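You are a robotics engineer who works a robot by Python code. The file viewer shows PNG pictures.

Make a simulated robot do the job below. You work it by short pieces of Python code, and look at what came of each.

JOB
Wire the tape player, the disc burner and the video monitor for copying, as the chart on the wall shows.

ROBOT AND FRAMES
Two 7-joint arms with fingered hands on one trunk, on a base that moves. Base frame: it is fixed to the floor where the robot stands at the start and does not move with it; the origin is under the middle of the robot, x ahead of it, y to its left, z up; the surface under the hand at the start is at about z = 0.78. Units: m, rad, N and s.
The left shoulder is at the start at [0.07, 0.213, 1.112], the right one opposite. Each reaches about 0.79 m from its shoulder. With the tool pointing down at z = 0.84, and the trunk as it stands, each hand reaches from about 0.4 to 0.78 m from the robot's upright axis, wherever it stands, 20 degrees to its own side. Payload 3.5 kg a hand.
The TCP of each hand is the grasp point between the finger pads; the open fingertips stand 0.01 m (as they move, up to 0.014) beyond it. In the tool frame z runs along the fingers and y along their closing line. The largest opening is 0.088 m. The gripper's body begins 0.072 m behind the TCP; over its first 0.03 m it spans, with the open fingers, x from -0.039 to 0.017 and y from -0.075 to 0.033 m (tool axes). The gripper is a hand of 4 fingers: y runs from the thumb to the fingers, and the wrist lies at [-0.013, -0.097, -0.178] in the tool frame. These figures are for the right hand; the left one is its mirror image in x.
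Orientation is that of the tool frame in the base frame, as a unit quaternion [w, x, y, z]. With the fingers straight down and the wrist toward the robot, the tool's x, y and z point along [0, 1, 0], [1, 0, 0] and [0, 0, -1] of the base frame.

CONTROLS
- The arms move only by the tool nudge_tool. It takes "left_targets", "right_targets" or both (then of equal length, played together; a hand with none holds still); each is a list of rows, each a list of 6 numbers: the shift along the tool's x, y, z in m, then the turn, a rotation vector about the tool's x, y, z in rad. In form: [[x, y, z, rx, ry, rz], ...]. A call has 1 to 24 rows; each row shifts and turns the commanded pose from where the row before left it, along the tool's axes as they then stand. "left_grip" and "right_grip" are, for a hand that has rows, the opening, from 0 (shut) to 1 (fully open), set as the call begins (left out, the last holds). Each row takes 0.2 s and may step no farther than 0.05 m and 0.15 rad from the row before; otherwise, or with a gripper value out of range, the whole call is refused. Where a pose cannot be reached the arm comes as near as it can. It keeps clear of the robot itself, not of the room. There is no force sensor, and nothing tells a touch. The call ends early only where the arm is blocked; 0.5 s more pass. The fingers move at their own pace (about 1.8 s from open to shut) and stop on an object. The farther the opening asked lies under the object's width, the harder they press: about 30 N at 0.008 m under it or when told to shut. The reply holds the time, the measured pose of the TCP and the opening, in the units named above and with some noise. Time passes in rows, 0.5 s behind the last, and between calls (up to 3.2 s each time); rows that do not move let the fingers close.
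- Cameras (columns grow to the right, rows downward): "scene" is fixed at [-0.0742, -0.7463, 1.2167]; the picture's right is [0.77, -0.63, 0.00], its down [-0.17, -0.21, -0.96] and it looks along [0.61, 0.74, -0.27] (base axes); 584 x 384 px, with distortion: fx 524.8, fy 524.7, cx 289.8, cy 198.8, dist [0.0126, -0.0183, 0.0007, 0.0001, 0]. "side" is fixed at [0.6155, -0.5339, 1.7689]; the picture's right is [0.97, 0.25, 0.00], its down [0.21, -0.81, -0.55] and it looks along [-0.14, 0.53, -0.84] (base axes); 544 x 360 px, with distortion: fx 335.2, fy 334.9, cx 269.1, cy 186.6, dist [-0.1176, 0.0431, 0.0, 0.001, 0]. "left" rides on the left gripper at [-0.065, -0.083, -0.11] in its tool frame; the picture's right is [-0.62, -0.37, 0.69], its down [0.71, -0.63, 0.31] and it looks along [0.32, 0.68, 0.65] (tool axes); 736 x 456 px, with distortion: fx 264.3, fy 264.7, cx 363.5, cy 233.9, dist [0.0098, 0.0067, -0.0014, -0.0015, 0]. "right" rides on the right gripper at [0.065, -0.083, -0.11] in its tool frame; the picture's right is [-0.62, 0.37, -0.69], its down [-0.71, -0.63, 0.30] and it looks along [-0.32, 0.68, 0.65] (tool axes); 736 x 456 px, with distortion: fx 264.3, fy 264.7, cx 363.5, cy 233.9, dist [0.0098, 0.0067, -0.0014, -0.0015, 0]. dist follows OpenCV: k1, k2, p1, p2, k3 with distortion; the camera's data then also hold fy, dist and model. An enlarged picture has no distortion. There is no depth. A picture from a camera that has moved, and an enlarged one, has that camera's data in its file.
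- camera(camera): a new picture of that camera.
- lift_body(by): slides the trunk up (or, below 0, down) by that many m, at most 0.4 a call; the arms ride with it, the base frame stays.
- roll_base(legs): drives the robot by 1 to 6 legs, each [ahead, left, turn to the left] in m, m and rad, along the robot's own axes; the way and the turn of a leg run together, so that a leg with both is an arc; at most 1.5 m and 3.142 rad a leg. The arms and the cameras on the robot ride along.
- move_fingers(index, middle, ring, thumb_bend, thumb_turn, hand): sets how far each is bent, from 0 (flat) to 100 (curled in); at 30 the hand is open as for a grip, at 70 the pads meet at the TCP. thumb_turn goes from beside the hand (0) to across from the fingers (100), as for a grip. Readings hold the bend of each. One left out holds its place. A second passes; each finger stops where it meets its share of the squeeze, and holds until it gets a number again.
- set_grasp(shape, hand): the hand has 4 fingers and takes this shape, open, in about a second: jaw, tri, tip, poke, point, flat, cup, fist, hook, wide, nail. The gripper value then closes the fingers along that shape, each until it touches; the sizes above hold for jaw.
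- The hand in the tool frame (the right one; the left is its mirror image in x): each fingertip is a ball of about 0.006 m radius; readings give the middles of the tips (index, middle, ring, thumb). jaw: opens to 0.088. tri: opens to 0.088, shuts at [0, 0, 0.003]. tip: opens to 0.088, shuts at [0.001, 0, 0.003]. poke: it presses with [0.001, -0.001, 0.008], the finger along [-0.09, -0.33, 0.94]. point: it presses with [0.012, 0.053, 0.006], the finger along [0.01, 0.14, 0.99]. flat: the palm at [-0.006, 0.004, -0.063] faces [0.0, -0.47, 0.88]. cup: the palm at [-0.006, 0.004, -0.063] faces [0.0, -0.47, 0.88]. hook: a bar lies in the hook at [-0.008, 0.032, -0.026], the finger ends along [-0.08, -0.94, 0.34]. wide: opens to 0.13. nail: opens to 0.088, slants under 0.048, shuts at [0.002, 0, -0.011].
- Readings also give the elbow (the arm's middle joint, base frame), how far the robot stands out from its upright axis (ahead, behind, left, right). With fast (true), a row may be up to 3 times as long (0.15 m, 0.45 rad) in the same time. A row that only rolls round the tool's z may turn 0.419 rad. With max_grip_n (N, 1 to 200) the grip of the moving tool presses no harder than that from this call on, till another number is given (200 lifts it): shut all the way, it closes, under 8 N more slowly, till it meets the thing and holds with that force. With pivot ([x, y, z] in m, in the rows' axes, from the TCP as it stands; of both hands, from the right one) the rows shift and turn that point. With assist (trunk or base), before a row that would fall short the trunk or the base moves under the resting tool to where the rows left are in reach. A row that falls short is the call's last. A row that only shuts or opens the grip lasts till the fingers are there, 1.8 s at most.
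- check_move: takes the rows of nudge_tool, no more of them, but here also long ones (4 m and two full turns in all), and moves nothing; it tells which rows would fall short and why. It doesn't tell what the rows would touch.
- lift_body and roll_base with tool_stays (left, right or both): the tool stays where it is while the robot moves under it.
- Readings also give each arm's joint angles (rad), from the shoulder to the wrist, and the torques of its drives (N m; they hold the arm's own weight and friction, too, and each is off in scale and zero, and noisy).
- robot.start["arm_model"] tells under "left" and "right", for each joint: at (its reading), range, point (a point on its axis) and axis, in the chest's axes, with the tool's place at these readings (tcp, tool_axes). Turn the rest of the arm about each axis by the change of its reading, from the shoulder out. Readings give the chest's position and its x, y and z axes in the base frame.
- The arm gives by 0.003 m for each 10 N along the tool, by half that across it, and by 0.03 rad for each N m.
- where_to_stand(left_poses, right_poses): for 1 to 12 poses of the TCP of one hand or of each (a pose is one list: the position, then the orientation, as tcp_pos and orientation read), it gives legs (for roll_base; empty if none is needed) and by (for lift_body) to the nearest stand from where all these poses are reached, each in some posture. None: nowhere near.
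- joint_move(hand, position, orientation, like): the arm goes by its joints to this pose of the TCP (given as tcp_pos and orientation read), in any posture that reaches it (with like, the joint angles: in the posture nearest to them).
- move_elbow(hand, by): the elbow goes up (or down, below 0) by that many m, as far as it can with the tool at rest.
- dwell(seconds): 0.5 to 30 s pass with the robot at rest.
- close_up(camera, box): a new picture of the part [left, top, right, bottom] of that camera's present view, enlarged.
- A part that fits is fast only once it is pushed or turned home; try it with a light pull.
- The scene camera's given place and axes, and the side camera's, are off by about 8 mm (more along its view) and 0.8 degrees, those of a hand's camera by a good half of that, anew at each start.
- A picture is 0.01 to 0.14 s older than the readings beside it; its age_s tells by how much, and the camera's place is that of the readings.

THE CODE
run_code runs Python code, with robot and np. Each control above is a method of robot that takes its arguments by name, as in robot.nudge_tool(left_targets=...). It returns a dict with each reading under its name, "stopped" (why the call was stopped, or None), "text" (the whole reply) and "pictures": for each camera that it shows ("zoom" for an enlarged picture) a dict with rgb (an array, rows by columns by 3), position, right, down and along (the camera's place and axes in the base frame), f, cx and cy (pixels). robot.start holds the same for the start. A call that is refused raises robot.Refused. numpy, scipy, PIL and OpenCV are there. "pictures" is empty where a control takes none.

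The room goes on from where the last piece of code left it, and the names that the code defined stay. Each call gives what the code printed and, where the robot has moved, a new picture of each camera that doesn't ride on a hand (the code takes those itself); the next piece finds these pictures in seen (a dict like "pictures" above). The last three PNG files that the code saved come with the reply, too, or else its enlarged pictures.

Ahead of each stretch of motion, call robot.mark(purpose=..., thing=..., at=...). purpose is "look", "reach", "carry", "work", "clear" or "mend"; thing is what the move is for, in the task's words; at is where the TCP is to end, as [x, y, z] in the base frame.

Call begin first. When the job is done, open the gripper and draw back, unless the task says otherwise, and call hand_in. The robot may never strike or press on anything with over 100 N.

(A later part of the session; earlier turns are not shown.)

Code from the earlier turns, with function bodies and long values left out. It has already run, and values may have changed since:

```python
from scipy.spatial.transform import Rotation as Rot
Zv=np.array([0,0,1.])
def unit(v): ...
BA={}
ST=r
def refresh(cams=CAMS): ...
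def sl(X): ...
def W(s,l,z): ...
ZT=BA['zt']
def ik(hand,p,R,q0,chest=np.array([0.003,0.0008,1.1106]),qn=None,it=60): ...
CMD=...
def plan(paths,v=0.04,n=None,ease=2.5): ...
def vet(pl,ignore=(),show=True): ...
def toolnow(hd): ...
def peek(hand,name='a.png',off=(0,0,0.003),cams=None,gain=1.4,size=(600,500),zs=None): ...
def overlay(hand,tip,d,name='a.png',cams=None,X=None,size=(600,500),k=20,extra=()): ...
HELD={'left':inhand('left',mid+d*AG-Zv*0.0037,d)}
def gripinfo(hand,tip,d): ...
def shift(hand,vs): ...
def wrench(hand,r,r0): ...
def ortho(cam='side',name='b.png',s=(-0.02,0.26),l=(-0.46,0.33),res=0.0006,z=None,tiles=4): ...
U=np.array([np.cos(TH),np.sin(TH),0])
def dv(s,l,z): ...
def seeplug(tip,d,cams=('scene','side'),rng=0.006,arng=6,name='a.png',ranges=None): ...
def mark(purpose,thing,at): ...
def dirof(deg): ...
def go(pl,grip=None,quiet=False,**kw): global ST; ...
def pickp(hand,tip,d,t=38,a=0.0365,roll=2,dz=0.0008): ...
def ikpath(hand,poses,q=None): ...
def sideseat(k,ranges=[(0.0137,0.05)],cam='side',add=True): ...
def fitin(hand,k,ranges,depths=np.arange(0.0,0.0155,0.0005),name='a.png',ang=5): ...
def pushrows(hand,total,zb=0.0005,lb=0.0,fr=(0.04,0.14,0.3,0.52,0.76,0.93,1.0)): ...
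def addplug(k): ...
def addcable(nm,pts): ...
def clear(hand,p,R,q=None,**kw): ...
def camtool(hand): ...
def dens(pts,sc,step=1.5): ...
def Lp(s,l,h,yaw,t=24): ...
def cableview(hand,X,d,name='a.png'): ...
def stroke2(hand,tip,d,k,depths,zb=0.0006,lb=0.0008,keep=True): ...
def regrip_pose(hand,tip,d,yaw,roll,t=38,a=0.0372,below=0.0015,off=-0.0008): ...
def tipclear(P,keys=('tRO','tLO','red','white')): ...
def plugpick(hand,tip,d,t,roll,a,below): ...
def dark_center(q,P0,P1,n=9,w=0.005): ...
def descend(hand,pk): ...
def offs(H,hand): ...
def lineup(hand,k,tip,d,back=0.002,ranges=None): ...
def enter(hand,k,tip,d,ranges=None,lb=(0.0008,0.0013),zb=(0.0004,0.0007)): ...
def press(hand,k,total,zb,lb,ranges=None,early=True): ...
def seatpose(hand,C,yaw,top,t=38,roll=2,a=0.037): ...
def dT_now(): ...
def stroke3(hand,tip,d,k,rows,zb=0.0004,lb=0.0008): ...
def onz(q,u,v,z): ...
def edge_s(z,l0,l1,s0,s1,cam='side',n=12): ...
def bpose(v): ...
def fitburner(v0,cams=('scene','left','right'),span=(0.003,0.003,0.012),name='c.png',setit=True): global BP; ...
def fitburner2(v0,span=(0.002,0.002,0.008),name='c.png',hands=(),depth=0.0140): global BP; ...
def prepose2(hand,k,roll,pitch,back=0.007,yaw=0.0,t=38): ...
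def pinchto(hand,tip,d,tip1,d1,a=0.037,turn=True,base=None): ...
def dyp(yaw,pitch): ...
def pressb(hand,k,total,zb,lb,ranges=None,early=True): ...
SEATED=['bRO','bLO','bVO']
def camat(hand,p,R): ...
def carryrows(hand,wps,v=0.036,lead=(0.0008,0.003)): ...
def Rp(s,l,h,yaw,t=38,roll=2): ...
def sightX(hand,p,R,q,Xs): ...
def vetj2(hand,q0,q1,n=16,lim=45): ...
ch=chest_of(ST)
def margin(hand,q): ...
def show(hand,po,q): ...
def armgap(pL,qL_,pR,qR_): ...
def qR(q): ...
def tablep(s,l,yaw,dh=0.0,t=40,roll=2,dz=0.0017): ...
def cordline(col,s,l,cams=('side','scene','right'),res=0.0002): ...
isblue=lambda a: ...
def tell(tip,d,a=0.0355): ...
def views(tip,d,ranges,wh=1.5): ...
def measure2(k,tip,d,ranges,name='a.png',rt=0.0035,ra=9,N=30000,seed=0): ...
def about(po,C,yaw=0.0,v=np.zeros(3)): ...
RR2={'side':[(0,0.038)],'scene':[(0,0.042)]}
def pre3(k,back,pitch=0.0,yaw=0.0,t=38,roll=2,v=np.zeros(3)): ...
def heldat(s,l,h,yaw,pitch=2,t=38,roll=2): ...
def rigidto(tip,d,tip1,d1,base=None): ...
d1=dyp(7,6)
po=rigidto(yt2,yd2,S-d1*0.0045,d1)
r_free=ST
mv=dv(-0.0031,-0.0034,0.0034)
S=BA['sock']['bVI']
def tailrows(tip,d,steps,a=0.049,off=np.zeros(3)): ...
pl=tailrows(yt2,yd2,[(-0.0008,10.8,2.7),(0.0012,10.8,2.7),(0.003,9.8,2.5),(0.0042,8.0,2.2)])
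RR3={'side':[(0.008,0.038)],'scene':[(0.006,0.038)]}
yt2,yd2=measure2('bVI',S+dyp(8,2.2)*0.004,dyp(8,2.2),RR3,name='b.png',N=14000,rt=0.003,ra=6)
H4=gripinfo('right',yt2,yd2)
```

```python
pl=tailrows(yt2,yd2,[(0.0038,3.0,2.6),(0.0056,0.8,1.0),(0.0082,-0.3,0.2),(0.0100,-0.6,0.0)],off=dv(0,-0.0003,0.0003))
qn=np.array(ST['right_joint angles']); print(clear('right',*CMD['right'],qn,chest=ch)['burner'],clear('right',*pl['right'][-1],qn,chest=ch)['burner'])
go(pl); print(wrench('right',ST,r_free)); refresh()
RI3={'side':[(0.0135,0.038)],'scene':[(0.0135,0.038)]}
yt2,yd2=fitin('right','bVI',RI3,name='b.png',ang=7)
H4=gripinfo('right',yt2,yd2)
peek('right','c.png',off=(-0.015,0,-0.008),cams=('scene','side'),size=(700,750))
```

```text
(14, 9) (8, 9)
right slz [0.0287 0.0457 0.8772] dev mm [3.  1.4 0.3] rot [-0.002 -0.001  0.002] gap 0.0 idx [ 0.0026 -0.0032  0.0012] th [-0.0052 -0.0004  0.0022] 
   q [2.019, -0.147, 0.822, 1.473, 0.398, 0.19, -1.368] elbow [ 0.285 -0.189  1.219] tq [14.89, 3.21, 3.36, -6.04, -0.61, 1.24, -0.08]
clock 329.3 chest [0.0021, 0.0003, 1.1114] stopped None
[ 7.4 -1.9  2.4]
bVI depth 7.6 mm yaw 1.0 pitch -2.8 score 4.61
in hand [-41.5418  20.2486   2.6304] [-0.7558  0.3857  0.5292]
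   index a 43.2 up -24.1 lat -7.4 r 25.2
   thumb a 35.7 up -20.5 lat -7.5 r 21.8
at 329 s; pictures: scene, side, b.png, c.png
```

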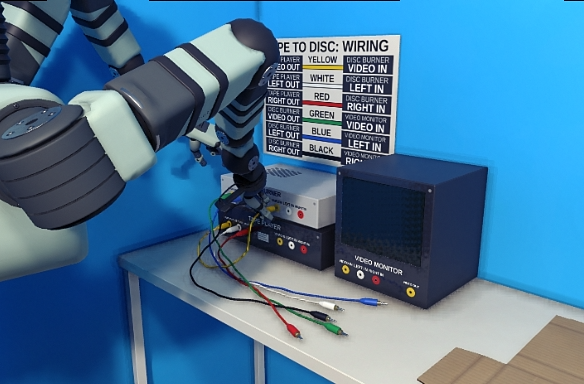

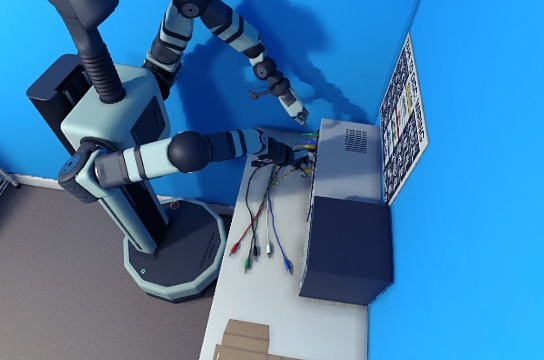

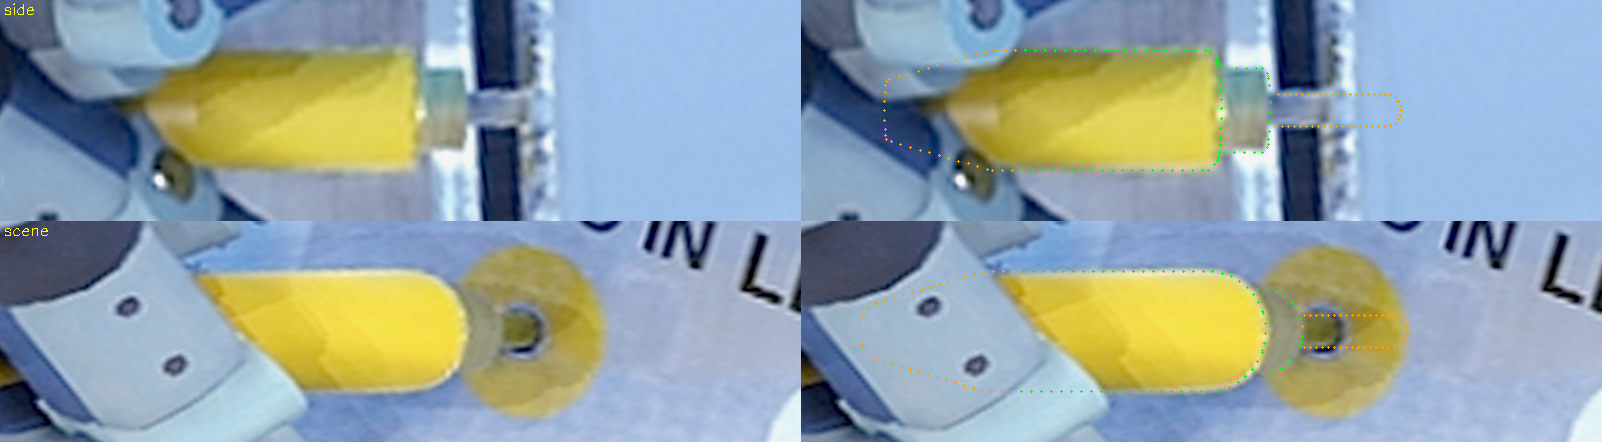

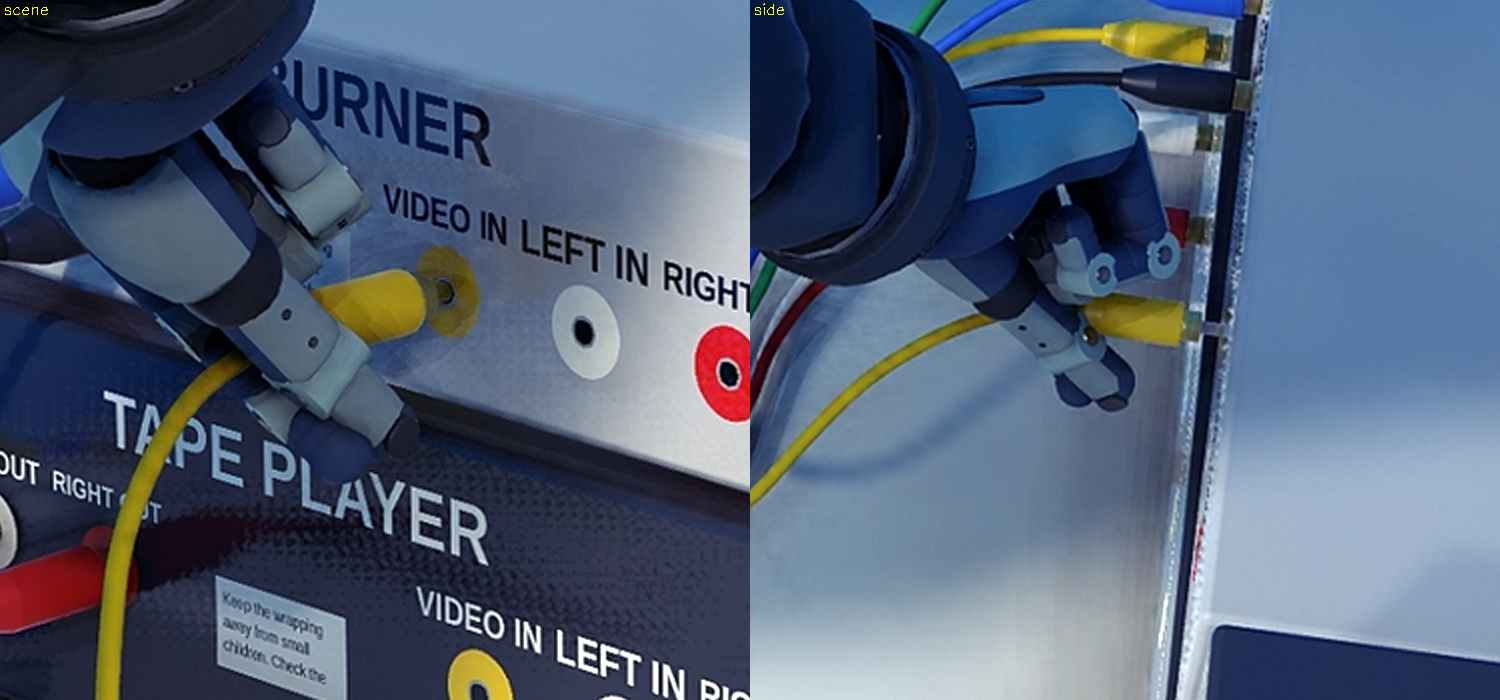

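```python
print(SEATED)
yt2,yd2=pressb('right','bVI',0.0055,-0.0018,0.0009,RI3)
peek('right','c.png',off=(-0.015,0,-0.008),cams=('scene','side'),size=(700,750))
```

```text
['bRO', 'bLO', 'bVO']
right slz [0.0256 0.0474 0.8749] dev mm [ 5.4  2.2 -0.2] rot [-0.003 -0.     0.006] gap 0.0 idx [ 0.003  -0.0049  0.0012] th [-0.0052 -0.0004  0.0022] 
   q [2.007, -0.155, 0.817, 1.447, 0.391, 0.178, -1.377] elbow [ 0.284 -0.182  1.214] tq [16.26, 4.39, 2.67, -8.15, -0.45, 2.07, -0.18]
clock 330.2 chest [0.0011, -0.0006, 1.1106] stopped None
force [12.3 -1.8  2.2]
burner ds -4.56 dl 1.99 mm turn -0.86 deg
bVI depth 9.4 mm yaw -2.0 pitch -0.2 score 4.71
in hand [-42.3381  18.0153   1.0217] [-0.795   0.3321  0.5077]
   index a 43.6 up -24.6 lat -9.0 r 26.1
   thumb a 35.0 up -21.0 lat -7.2 r 22.2
offset -20.7
at 330 s; pictures: scene, side, a.png, c.png
```

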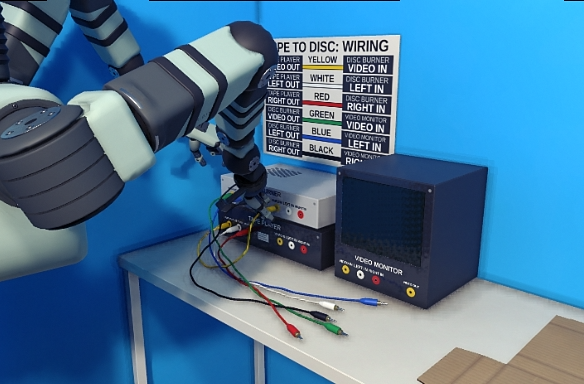

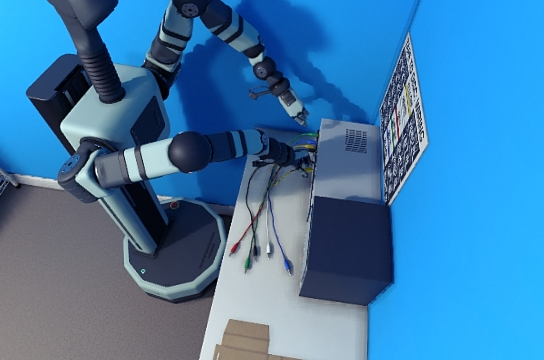

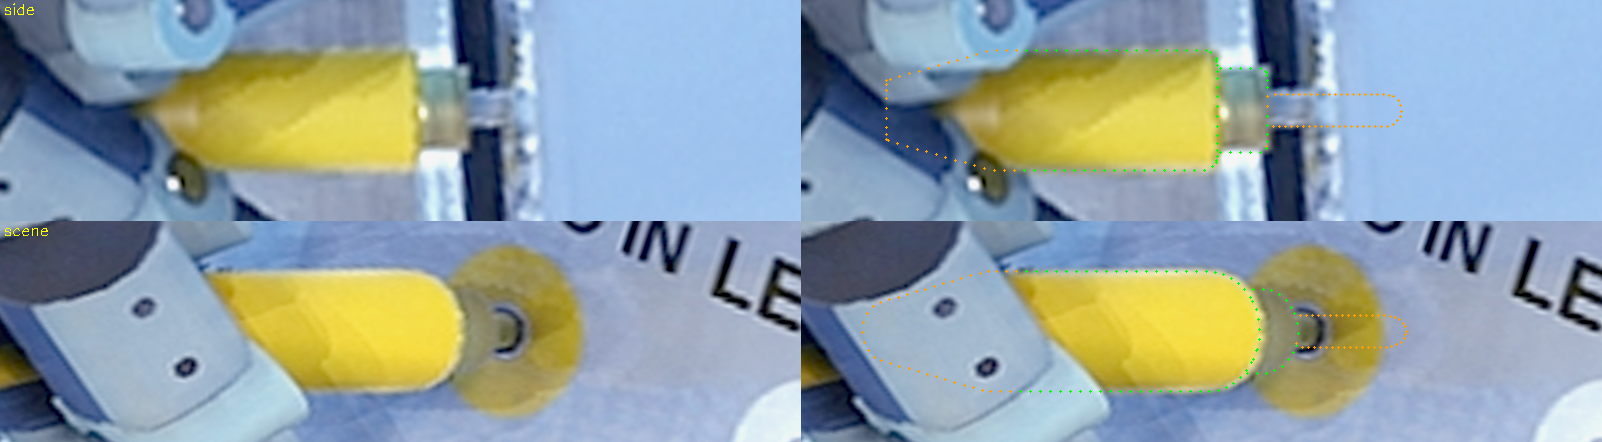

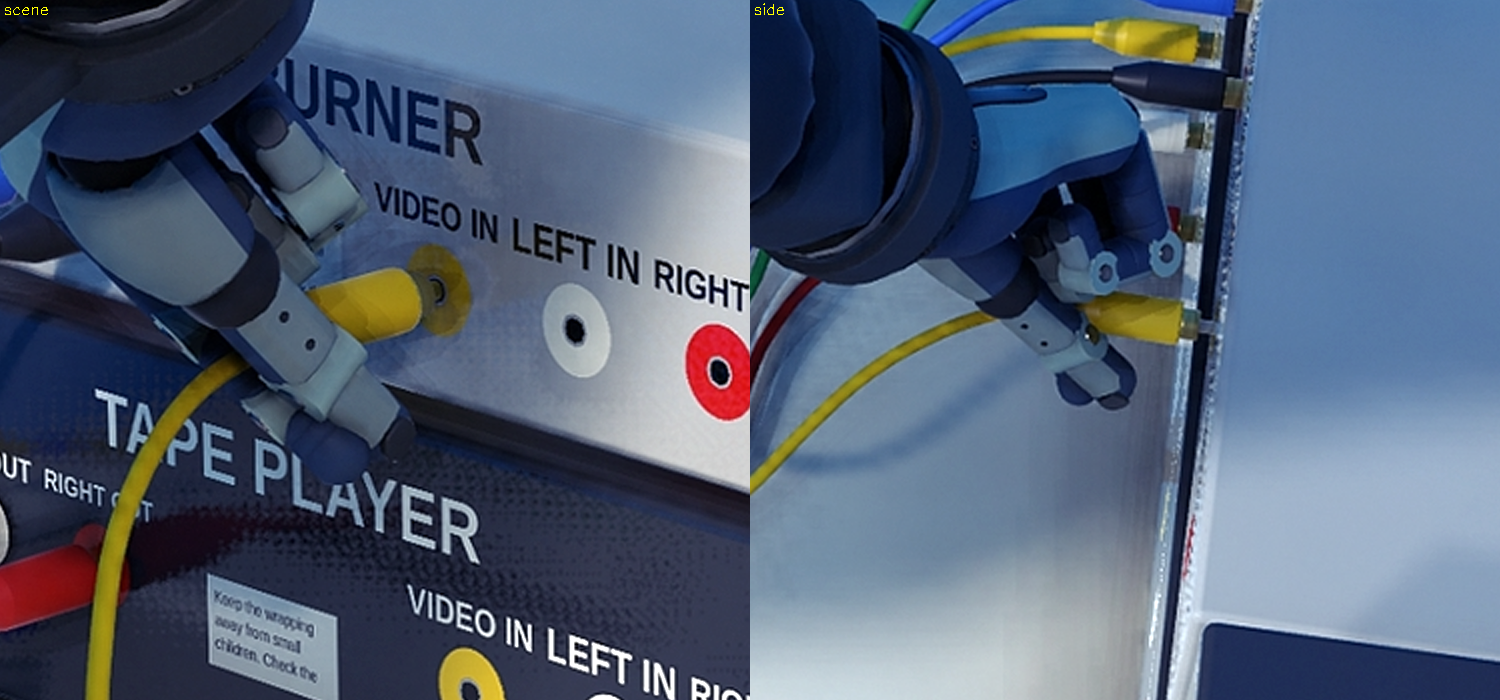

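```python
yt2,yd2=pressb('right','bVI',0.0055,0.0,-0.0007,RI3)
peek('right','c.png',off=(-0.015,0,-0.008),cams=('scene','side'),size=(700,750))
```

```text
right slz [0.0215 0.0471 0.8751] dev mm [6.8 2.6 0. ] rot [-0.004 -0.     0.008] gap 0.0 idx [ 0.003  -0.0049  0.0012] th [-0.0052 -0.0004  0.0022] 
   q [1.998, -0.157, 0.81, 1.424, 0.382, 0.164, -1.388] elbow [ 0.285 -0.184  1.214] tq [16.32, 4.53, 2.47, -8.46, -0.36, 2.19, -0.21]
clock 331.2 chest [0.0009, -0.0005, 1.1105] stopped None
force [13.2 -1.6  2.4]
burner ds -4.56 dl 1.93 mm turn -0.88 deg
bVI depth 14.0 mm yaw -2.0 pitch 0.8 score 4.91
in hand [-42.5585  18.0217   0.2298] [-0.8045  0.3283  0.495 ]
   index a 43.7 up -24.7 lat -9.1 r 26.3
   thumb a 35.1 up -21.3 lat -7.3 r 22.5
offset -20.9
at 331 s; pictures: scene, side, a.png, c.png
```

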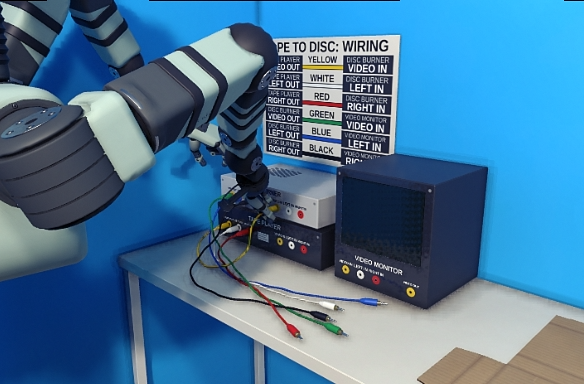

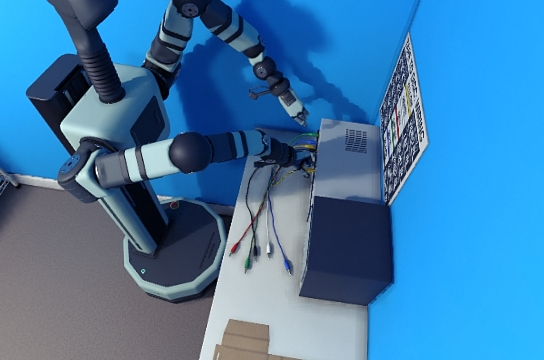

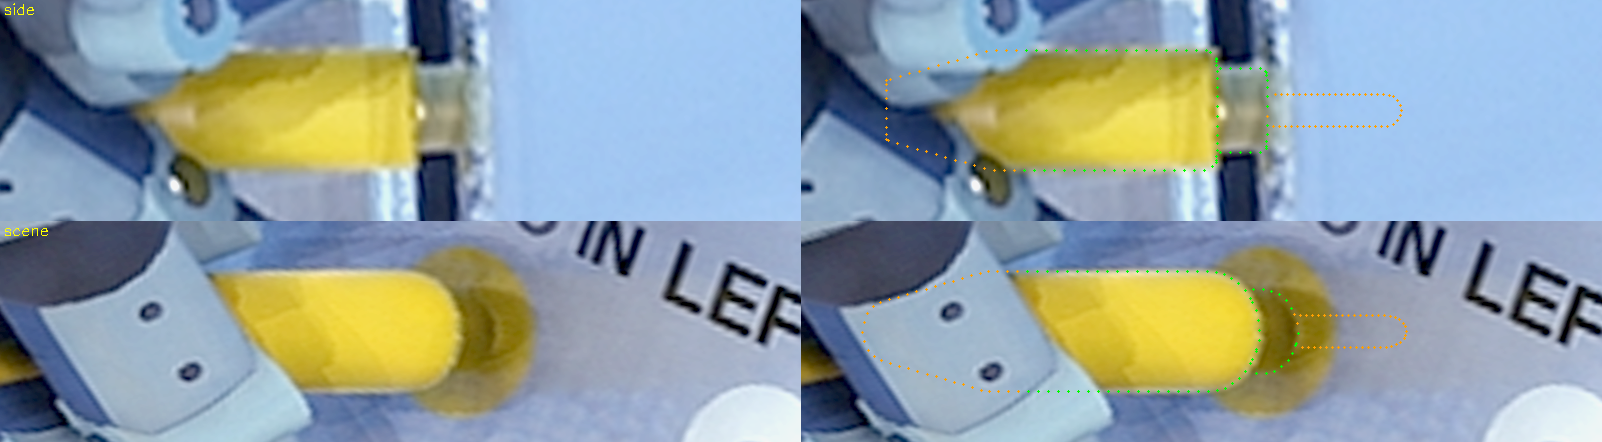

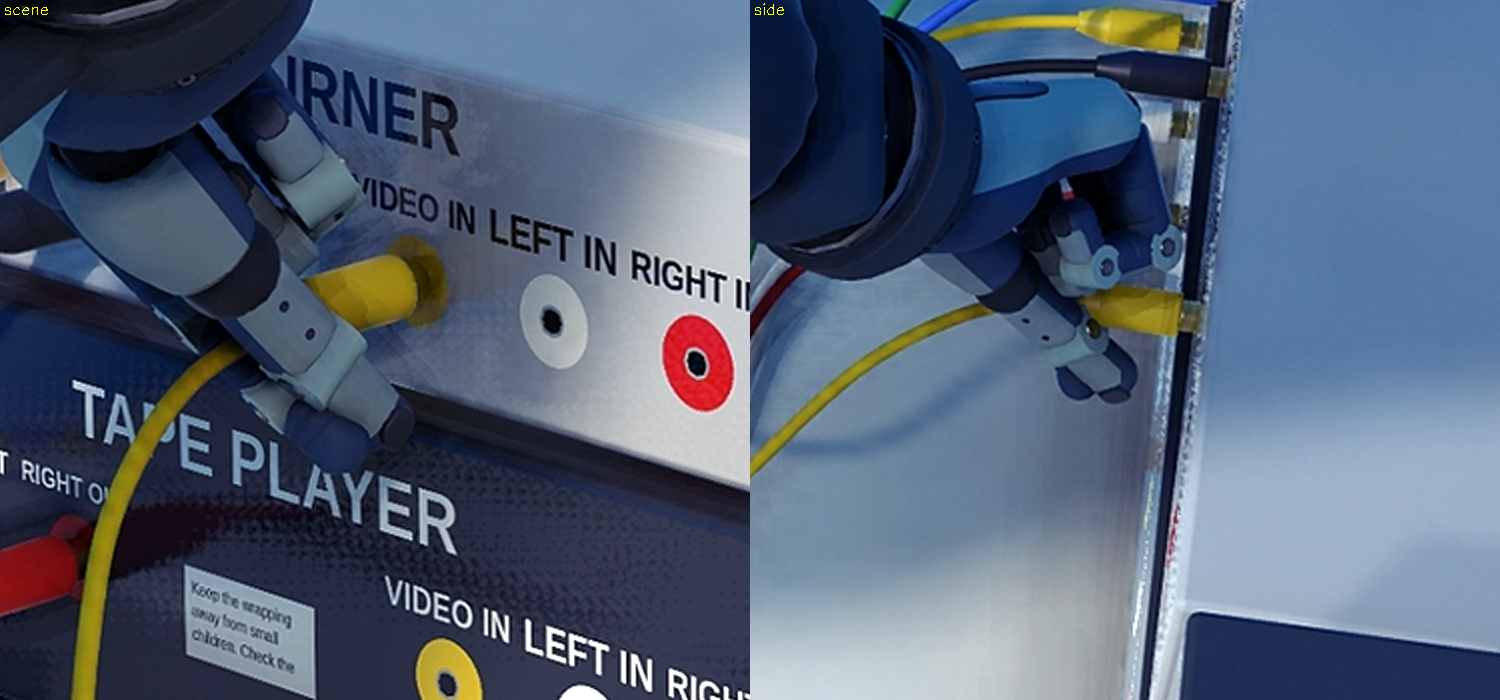

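```python
for k in ['bVI','bRO','bLO']: sideseat(k)
qn=np.array(ST['right_joint angles']); print(clear('right',*toolnow('right'),qn,chest=ch))
```

```text
bVI side axial 0.50 lateral -0.35 mm, angle -0.2, score 4.34
bRO side axial 0.40 lateral -0.10 mm, angle 0.8, score 4.54
bLO side axial 0.35 lateral 0.10 mm, angle 0.4, score 5.30
{'tape': (7, 0), 'burner': (4, 9), 'monitor': (126, 18), 'wallL': (218, 4), 'wallB': (207, 9), 'table': (83, 0), 'tLO': (104, 3), 'tRO': (78, 3), 'tVO': (135, 3), 'bRO': (39, 3), 'black': (40, 5), 'bLO': (73, 5), 'blue': (74, 4), 'bVO': (108, 4), 'green': (92, 4), 'red': (82, 3)}
at 331 s; pictures: 5606_zoom.png, 5607_zoom.png, 5608_zoom.png
```

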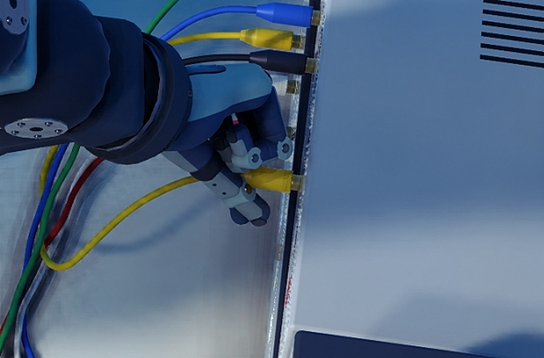

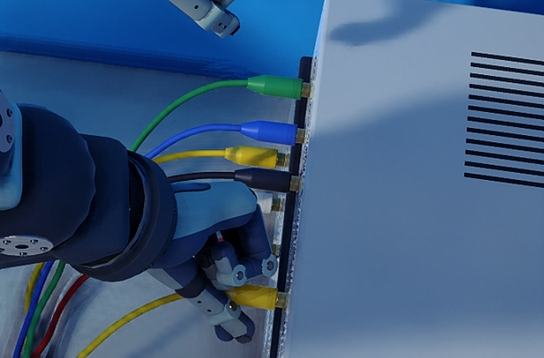

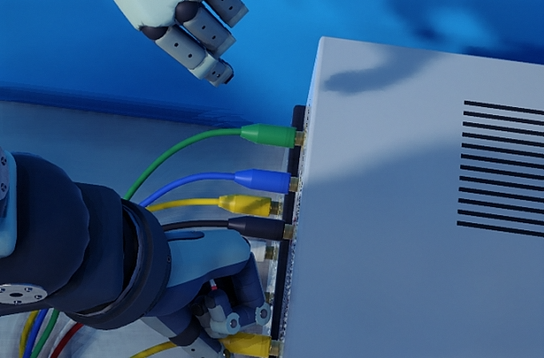

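```python
SEATED.append('bVI'); addplug('bVI')
go(pushrows('right',-0.0105,0.0,0.0022,fr=(.45,.85,1))); print(wrench('right',ST,r_free)); refresh()
yt2,yd2=fitin('right','bVI',RI3,name='b.png'); H4=gripinfo('right',yt2,yd2)
peek('right','c.png',off=(-0.015,0,-0.008),cams=('scene','side'),size=(700,750))
```

```text
right slz [0.0234 0.0465 0.8745] dev mm [-1.8 -0.2 -0.6] rot [-0.003 -0.001 -0.002] gap 0.0 idx [ 0.0029 -0.0039  0.0016] th [-0.0048  0.0003  0.0022] 
   q [2.016, -0.157, 0.819, 1.454, 0.398, 0.183, -1.365] elbow [ 0.284 -0.183  1.218] tq [14.38, 1.57, 4.97, -2.82, -0.79, 0.01, 0.08]
clock 332.3 chest [0.0038, 0.001, 1.1109] stopped None
[-3.4 -0.3 -1.7]
bVI depth 14.0 mm yaw -3.0 pitch -1.0 score 4.91
in hand [-43.5949  18.7985   2.7165] [-0.7896  0.3219  0.5224]
   index a 44.6 up -24.7 lat -8.8 r 26.2
   thumb a 36.9 up -21.0 lat -7.0 r 22.1
at 332 s; pictures: scene, side, b.png, c.png
```

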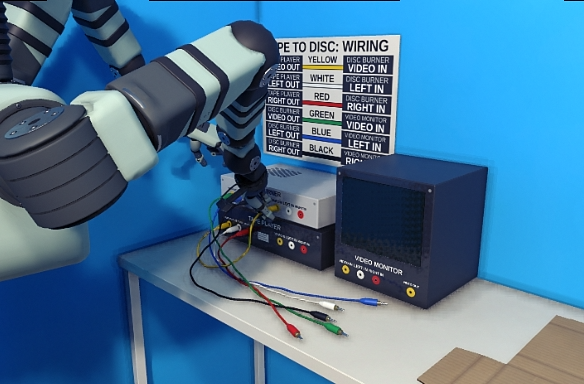

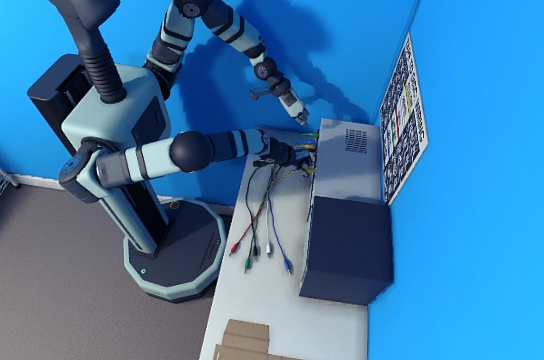

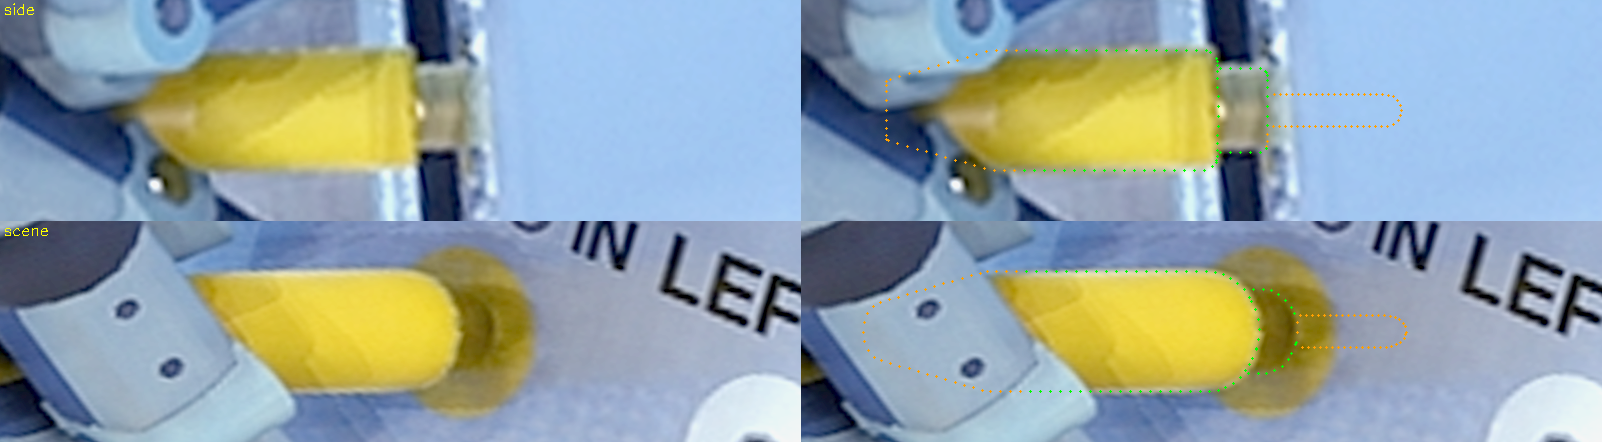

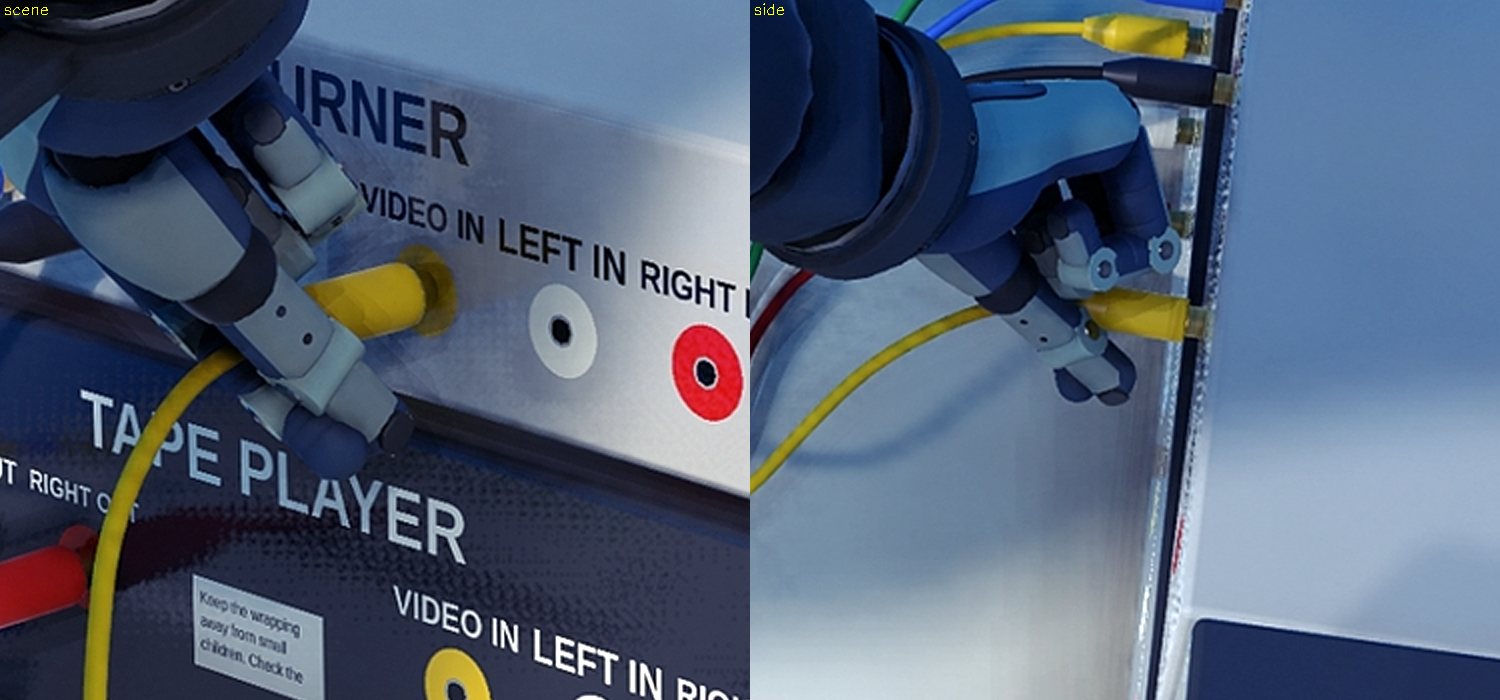

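```python
ortho('side','c.png',s=(-0.03,0.25),l=(-0.34,0.24),res=0.0005)
LOOSE={}
for nm,(s_,l_,y_) in dict(white=(0.102,-0.224,-78),black=(0.142,-0.239,-79),green=(0.166,-0.283,-91),red=(0.223,-0.236,-110),blue=(0.037,-0.267,-70)).items():
    print(nm,end=' '); LOOSE[nm]=seeplug(W(s_,l_,ZT+0.006),dirof(y_),cams=('side','scene'),rng=0.005,arng=8,name='a.png' if nm=='white' else 'b.png' if nm=='black' else None)
```

```text
white plug tip [ 0.1023 -0.2243  0.7868] yaw -80.3 moved [ 0.3  0.7 -2.3] score 3.49
black plug tip [ 0.1419 -0.2396  0.7868] yaw -79.0 moved [ 0.6 -0.   0. ] score 3.44
green plug tip [ 0.1662 -0.2832  0.7868] yaw -92.4 moved [ 0.2  0.4 -1.4] score 4.45
red plug tip [ 0.225  -0.2381  0.7868] yaw -109.1 moved [ 2.7 -1.6  0.9] score 4.95
blue plug tip [ 0.0297 -0.2658  0.7868] yaw -62.6 moved [1.6 3.9 7.4] score 4.25
at 332 s; pictures: c.png, a.png, b.png
```

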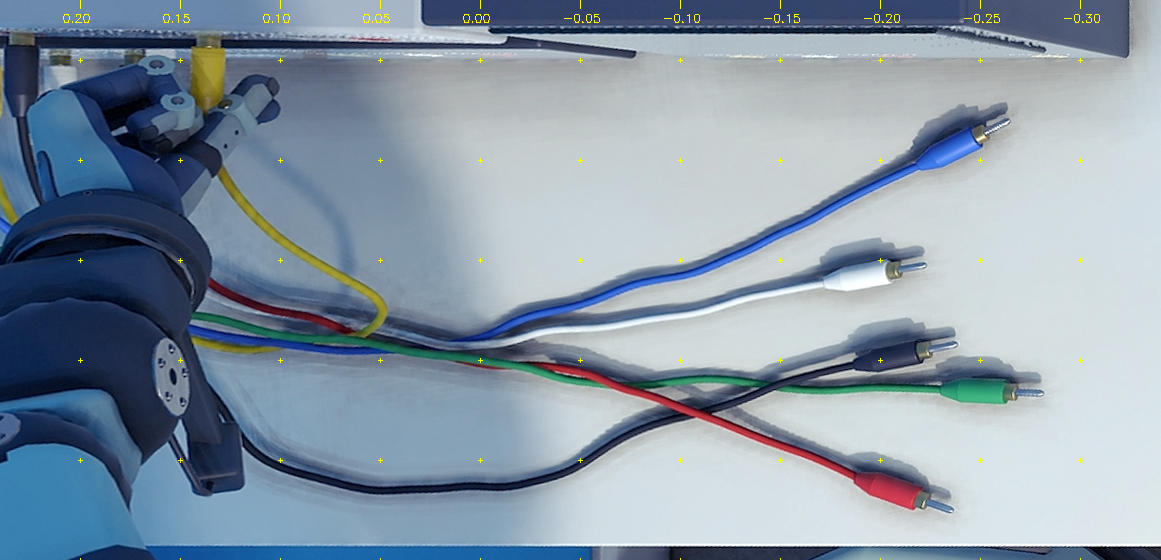

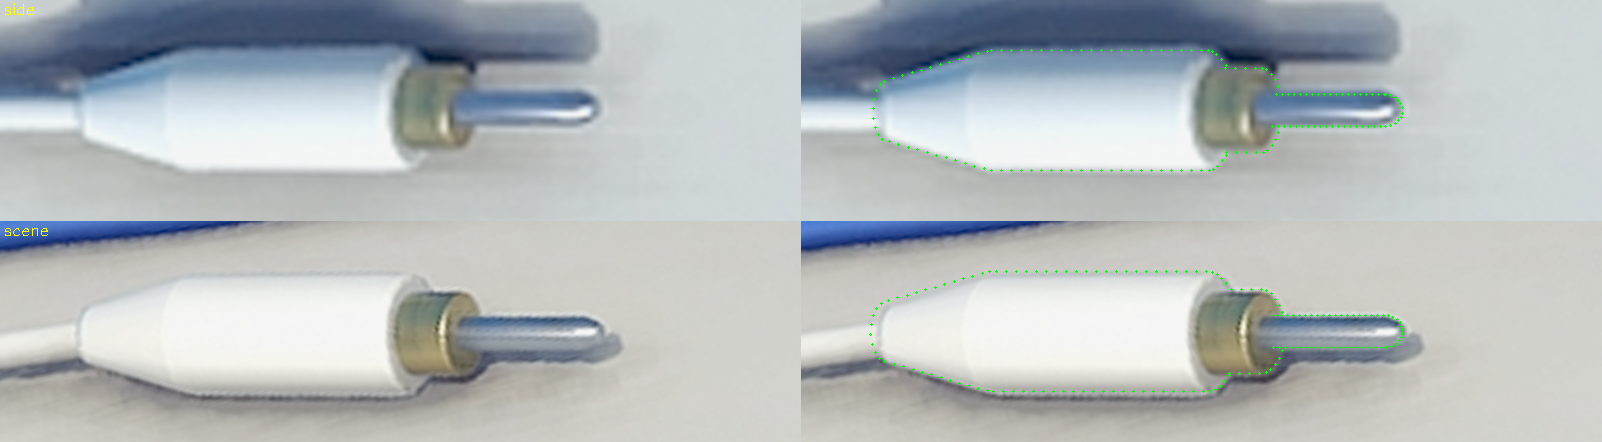

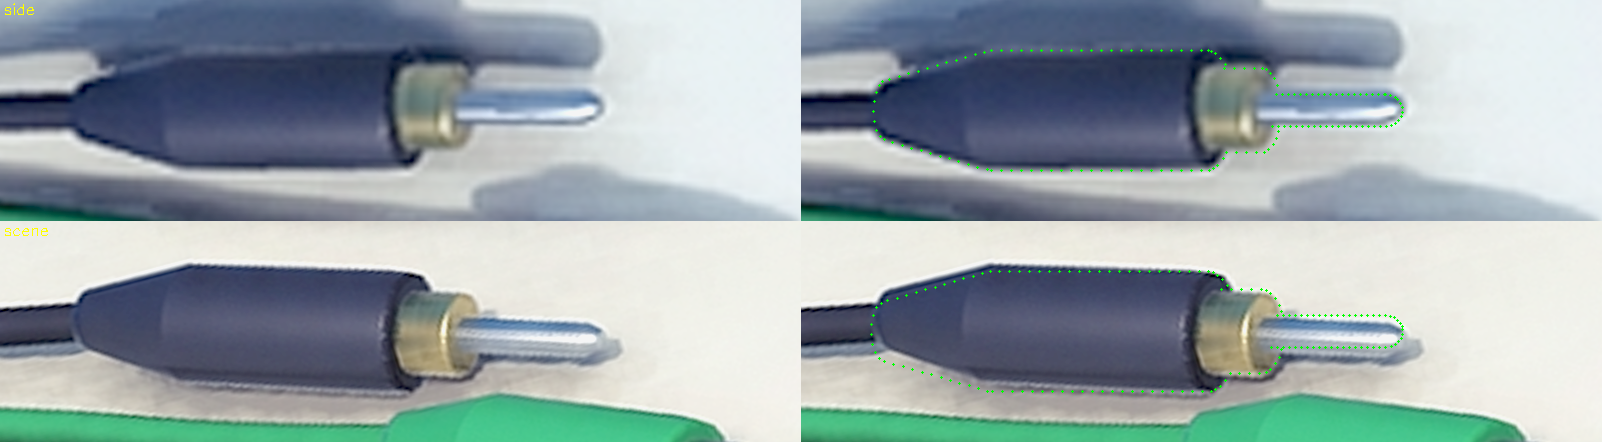

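```python
addcable('yellow',[(0.034,0.052,0.114),(0.055,0.048,0.108),(0.085,0.03,0.078),(0.112,0.015,0.045),(0.13,0.022,0.022),(0.143,0.05,0.012)])
wt,wd=LOOSE['white']; pk=pickp('right',wt,wd,t=40,a=0.034,roll=2,dz=0.0014)
c0=tuple(CMD['right']); Ct=yt2-yd2*0.049
rel_=[about(c0,Ct,0,U*0.0012),about(c0,Ct,0,U*0.0018),about(c0,Ct,1,U*0.0018),about(c0,Ct,5,dv(0,0.0015,0.004)),about(c0,Ct,9,dv(0.002,0.003,0.016))]
CMD['right']=list(rel_[-1])
hov=(pk[0]+Zv*0.02,pk[1])
rest=plan({'right':[about(c0,Ct,8,dv(0.012,0.002,0.042)),Rp(0.07,-0.04,0.14,-35,38),Rp(0.10,-0.15,0.085,-68,40),(pk[0]+Zv*0.036+dv(0,0.004,0),pk[1]),hov]},v=0.042,ease=1.8)['right']
CMD['right']=list(c0); pl={'right':rel_+rest}; vet(pl); qe=ikpath('right',pl['right']); show('right',hov,qe); show('right',pk,ik('right',*pk,qe,ch)[0])
print([clear('right',*p,None)['yellow'] for p in pl['right'][4:11]])
print([armgap(CMD['left'],np.array(ST['left_joint angles']),p,qn)[0] for p in pl['right'][4:9]])
```

```text
right 17 rows; ikerr 0.0001 q [ 1.94 -0.15  0.65  1.79  1.18  0.47 -0.15] {'tape': (9, 0, 1), 'burner': (5, 9, 1), 'table': (21, 0, 16), 'bRO': (37, 3, 3), 'bVI': (-11, 12, 1), 'yellow': (-1, 12, 0)} | ['every row is in reach']
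  q [ 1.94 -0.15  0.65  1.79  1.18  0.47 -0.15] marg 0.25 elbow [ 0.275 -0.189  1.197] {'table': (21, 0)}
  q [ 1.88 -0.17  0.62  1.74  1.16  0.5  -0.14] marg 0.23 elbow [ 0.27  -0.184  1.178] {'table': (1, 0)}
[(10, 12), (9, 0), (14, 0), (35, 0), (55, 3), (72, 3), (88, 3)]
[62, 54, 63, 87, 111]
at 332 s; pictures: scene, side
```

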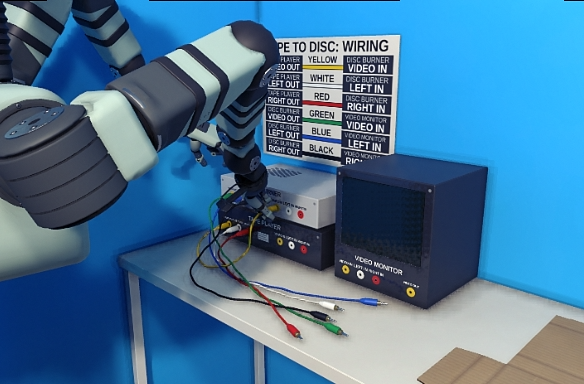

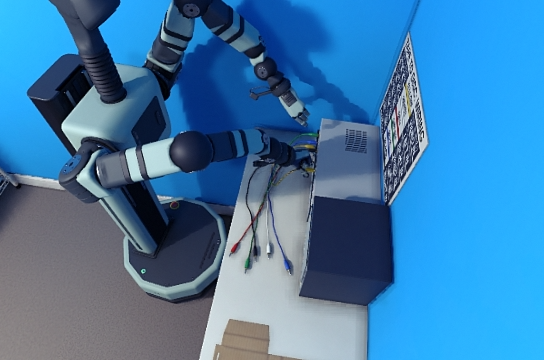

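```python
mark('clear','yellow plug in the disc burner VIDEO IN',rel_[-1][0])
go({'right':rel_[:2]},grip={'right':0.4}); refresh(['scene','side'])
peek('right','c.png',off=(-0.015,0,-0.008),cams=('scene','side'),size=(700,750))
```

```text
right slz [0.0248 0.0487 0.875 ] dev mm [ 1.5  2.  -0.1] rot [-0.002 -0.001  0.002] gap 0.0292 idx [-0.0003  0.0229  0.0044] th [-0.0004 -0.0228  0.0028] 
   q [2.012, -0.161, 0.817, 1.449, 0.394, 0.18, -1.367] elbow [ 0.282 -0.181  1.217] tq [13.69, 2.6, 3.24, -3.38, -0.3, 0.38, 0.01]
clock 333.2 chest [0.004, 0.0003, 1.1114] stopped None
at 333 s; pictures: scene, side, c.png
```

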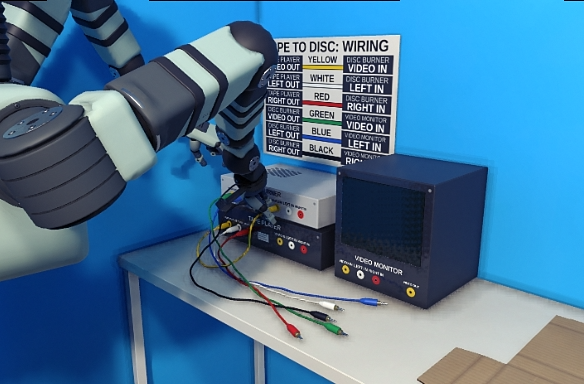

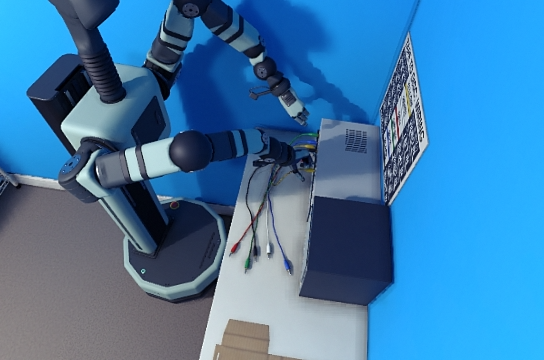

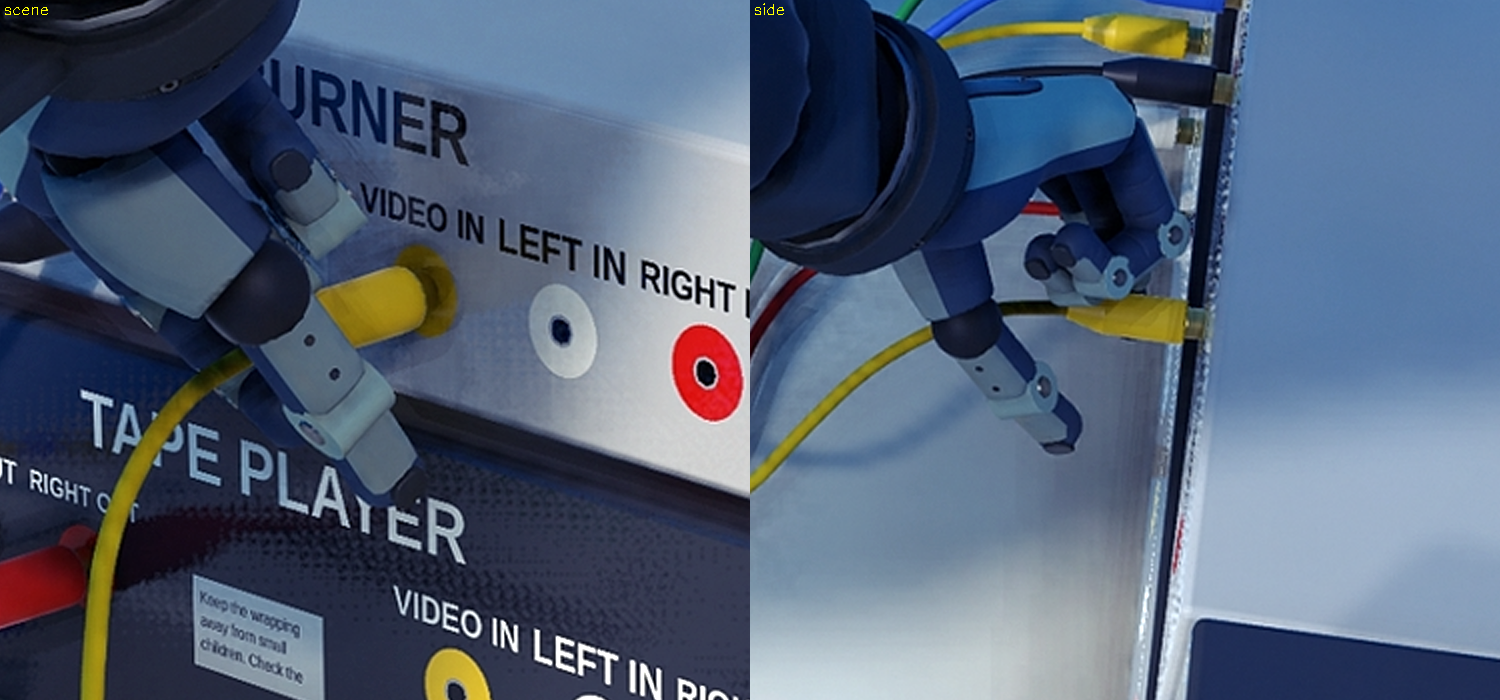

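```python
go({'right':[about(c0,Ct,2,dv(0,0.0012,0.002)),about(c0,Ct,6,dv(0.001,0.003,0.008)),about(c0,Ct,9,dv(0.003,0.004,0.020)),about(c0,Ct,9,dv(0.008,0.004,0.036))]},quiet=True)
pl=plan({'right':[Rp(0.045,0.025,0.148,-18,36),Rp(0.07,-0.04,0.14,-35,38),Rp(0.10,-0.15,0.085,-68,40),(pk[0]+Zv*0.036+dv(0,0.004,0),pk[1]),hov]},v=0.044,ease=2.0)
print([clear('right',*p,None)['yellow'][0] for p in pl['right'][:6]],[clear('right',*p,None)['bVI'][0] for p in pl['right'][:6]])
mark('reach','white plug (free end)',pk[0])
go(pl,grip={'right':0.21}); r_free=ST; refresh()
sideseat('bVI')
wt2,wd2=seeplug(wt,wd,cams=('side','scene','right'),rng=0.002,arng=2,name='a.png')
overlay('right',wt2,wd2,'b.png'); p_,R_=camtool('right'); print(sl(p_)-sl(CMD['right'][0]))
ortho('side','c.png',s=(-0.03,0.25),l=(-0.34,0.24),res=0.0005)
```

```text
[14, 31, 48, 60, 74, 89] [10, 30, 51, 65, 81, 99]
right slz [ 0.1108 -0.1899  0.8082] dev mm [ 2.9 -1.1 -1.2] rot [-0.    -0.     0.006] gap 0.0168 idx [0.0012 0.0148 0.003 ] th [ 0.     -0.0159  0.003 ] 
   q [1.944, -0.148, 0.653, 1.813, 1.189, 0.483, -0.134] elbow [ 0.277 -0.19   1.194] tq [13.1, 1.63, 2.3, -1.44, 0.69, 0.35, -0.03]
clock 337.3 chest [0.0024, 0.0014, 1.1109] stopped None
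bVI side axial 0.15 lateral -0.10 mm, angle -0.4, score 5.27
plug tip [ 0.1022 -0.2242  0.7868] yaw -80.6 moved [-0.1  0.2 -0.3] score 3.08
[ 0.0015 -0.0017 -0.0019]
at 337 s; pictures: scene, side, a.png, b.png, c.png
```

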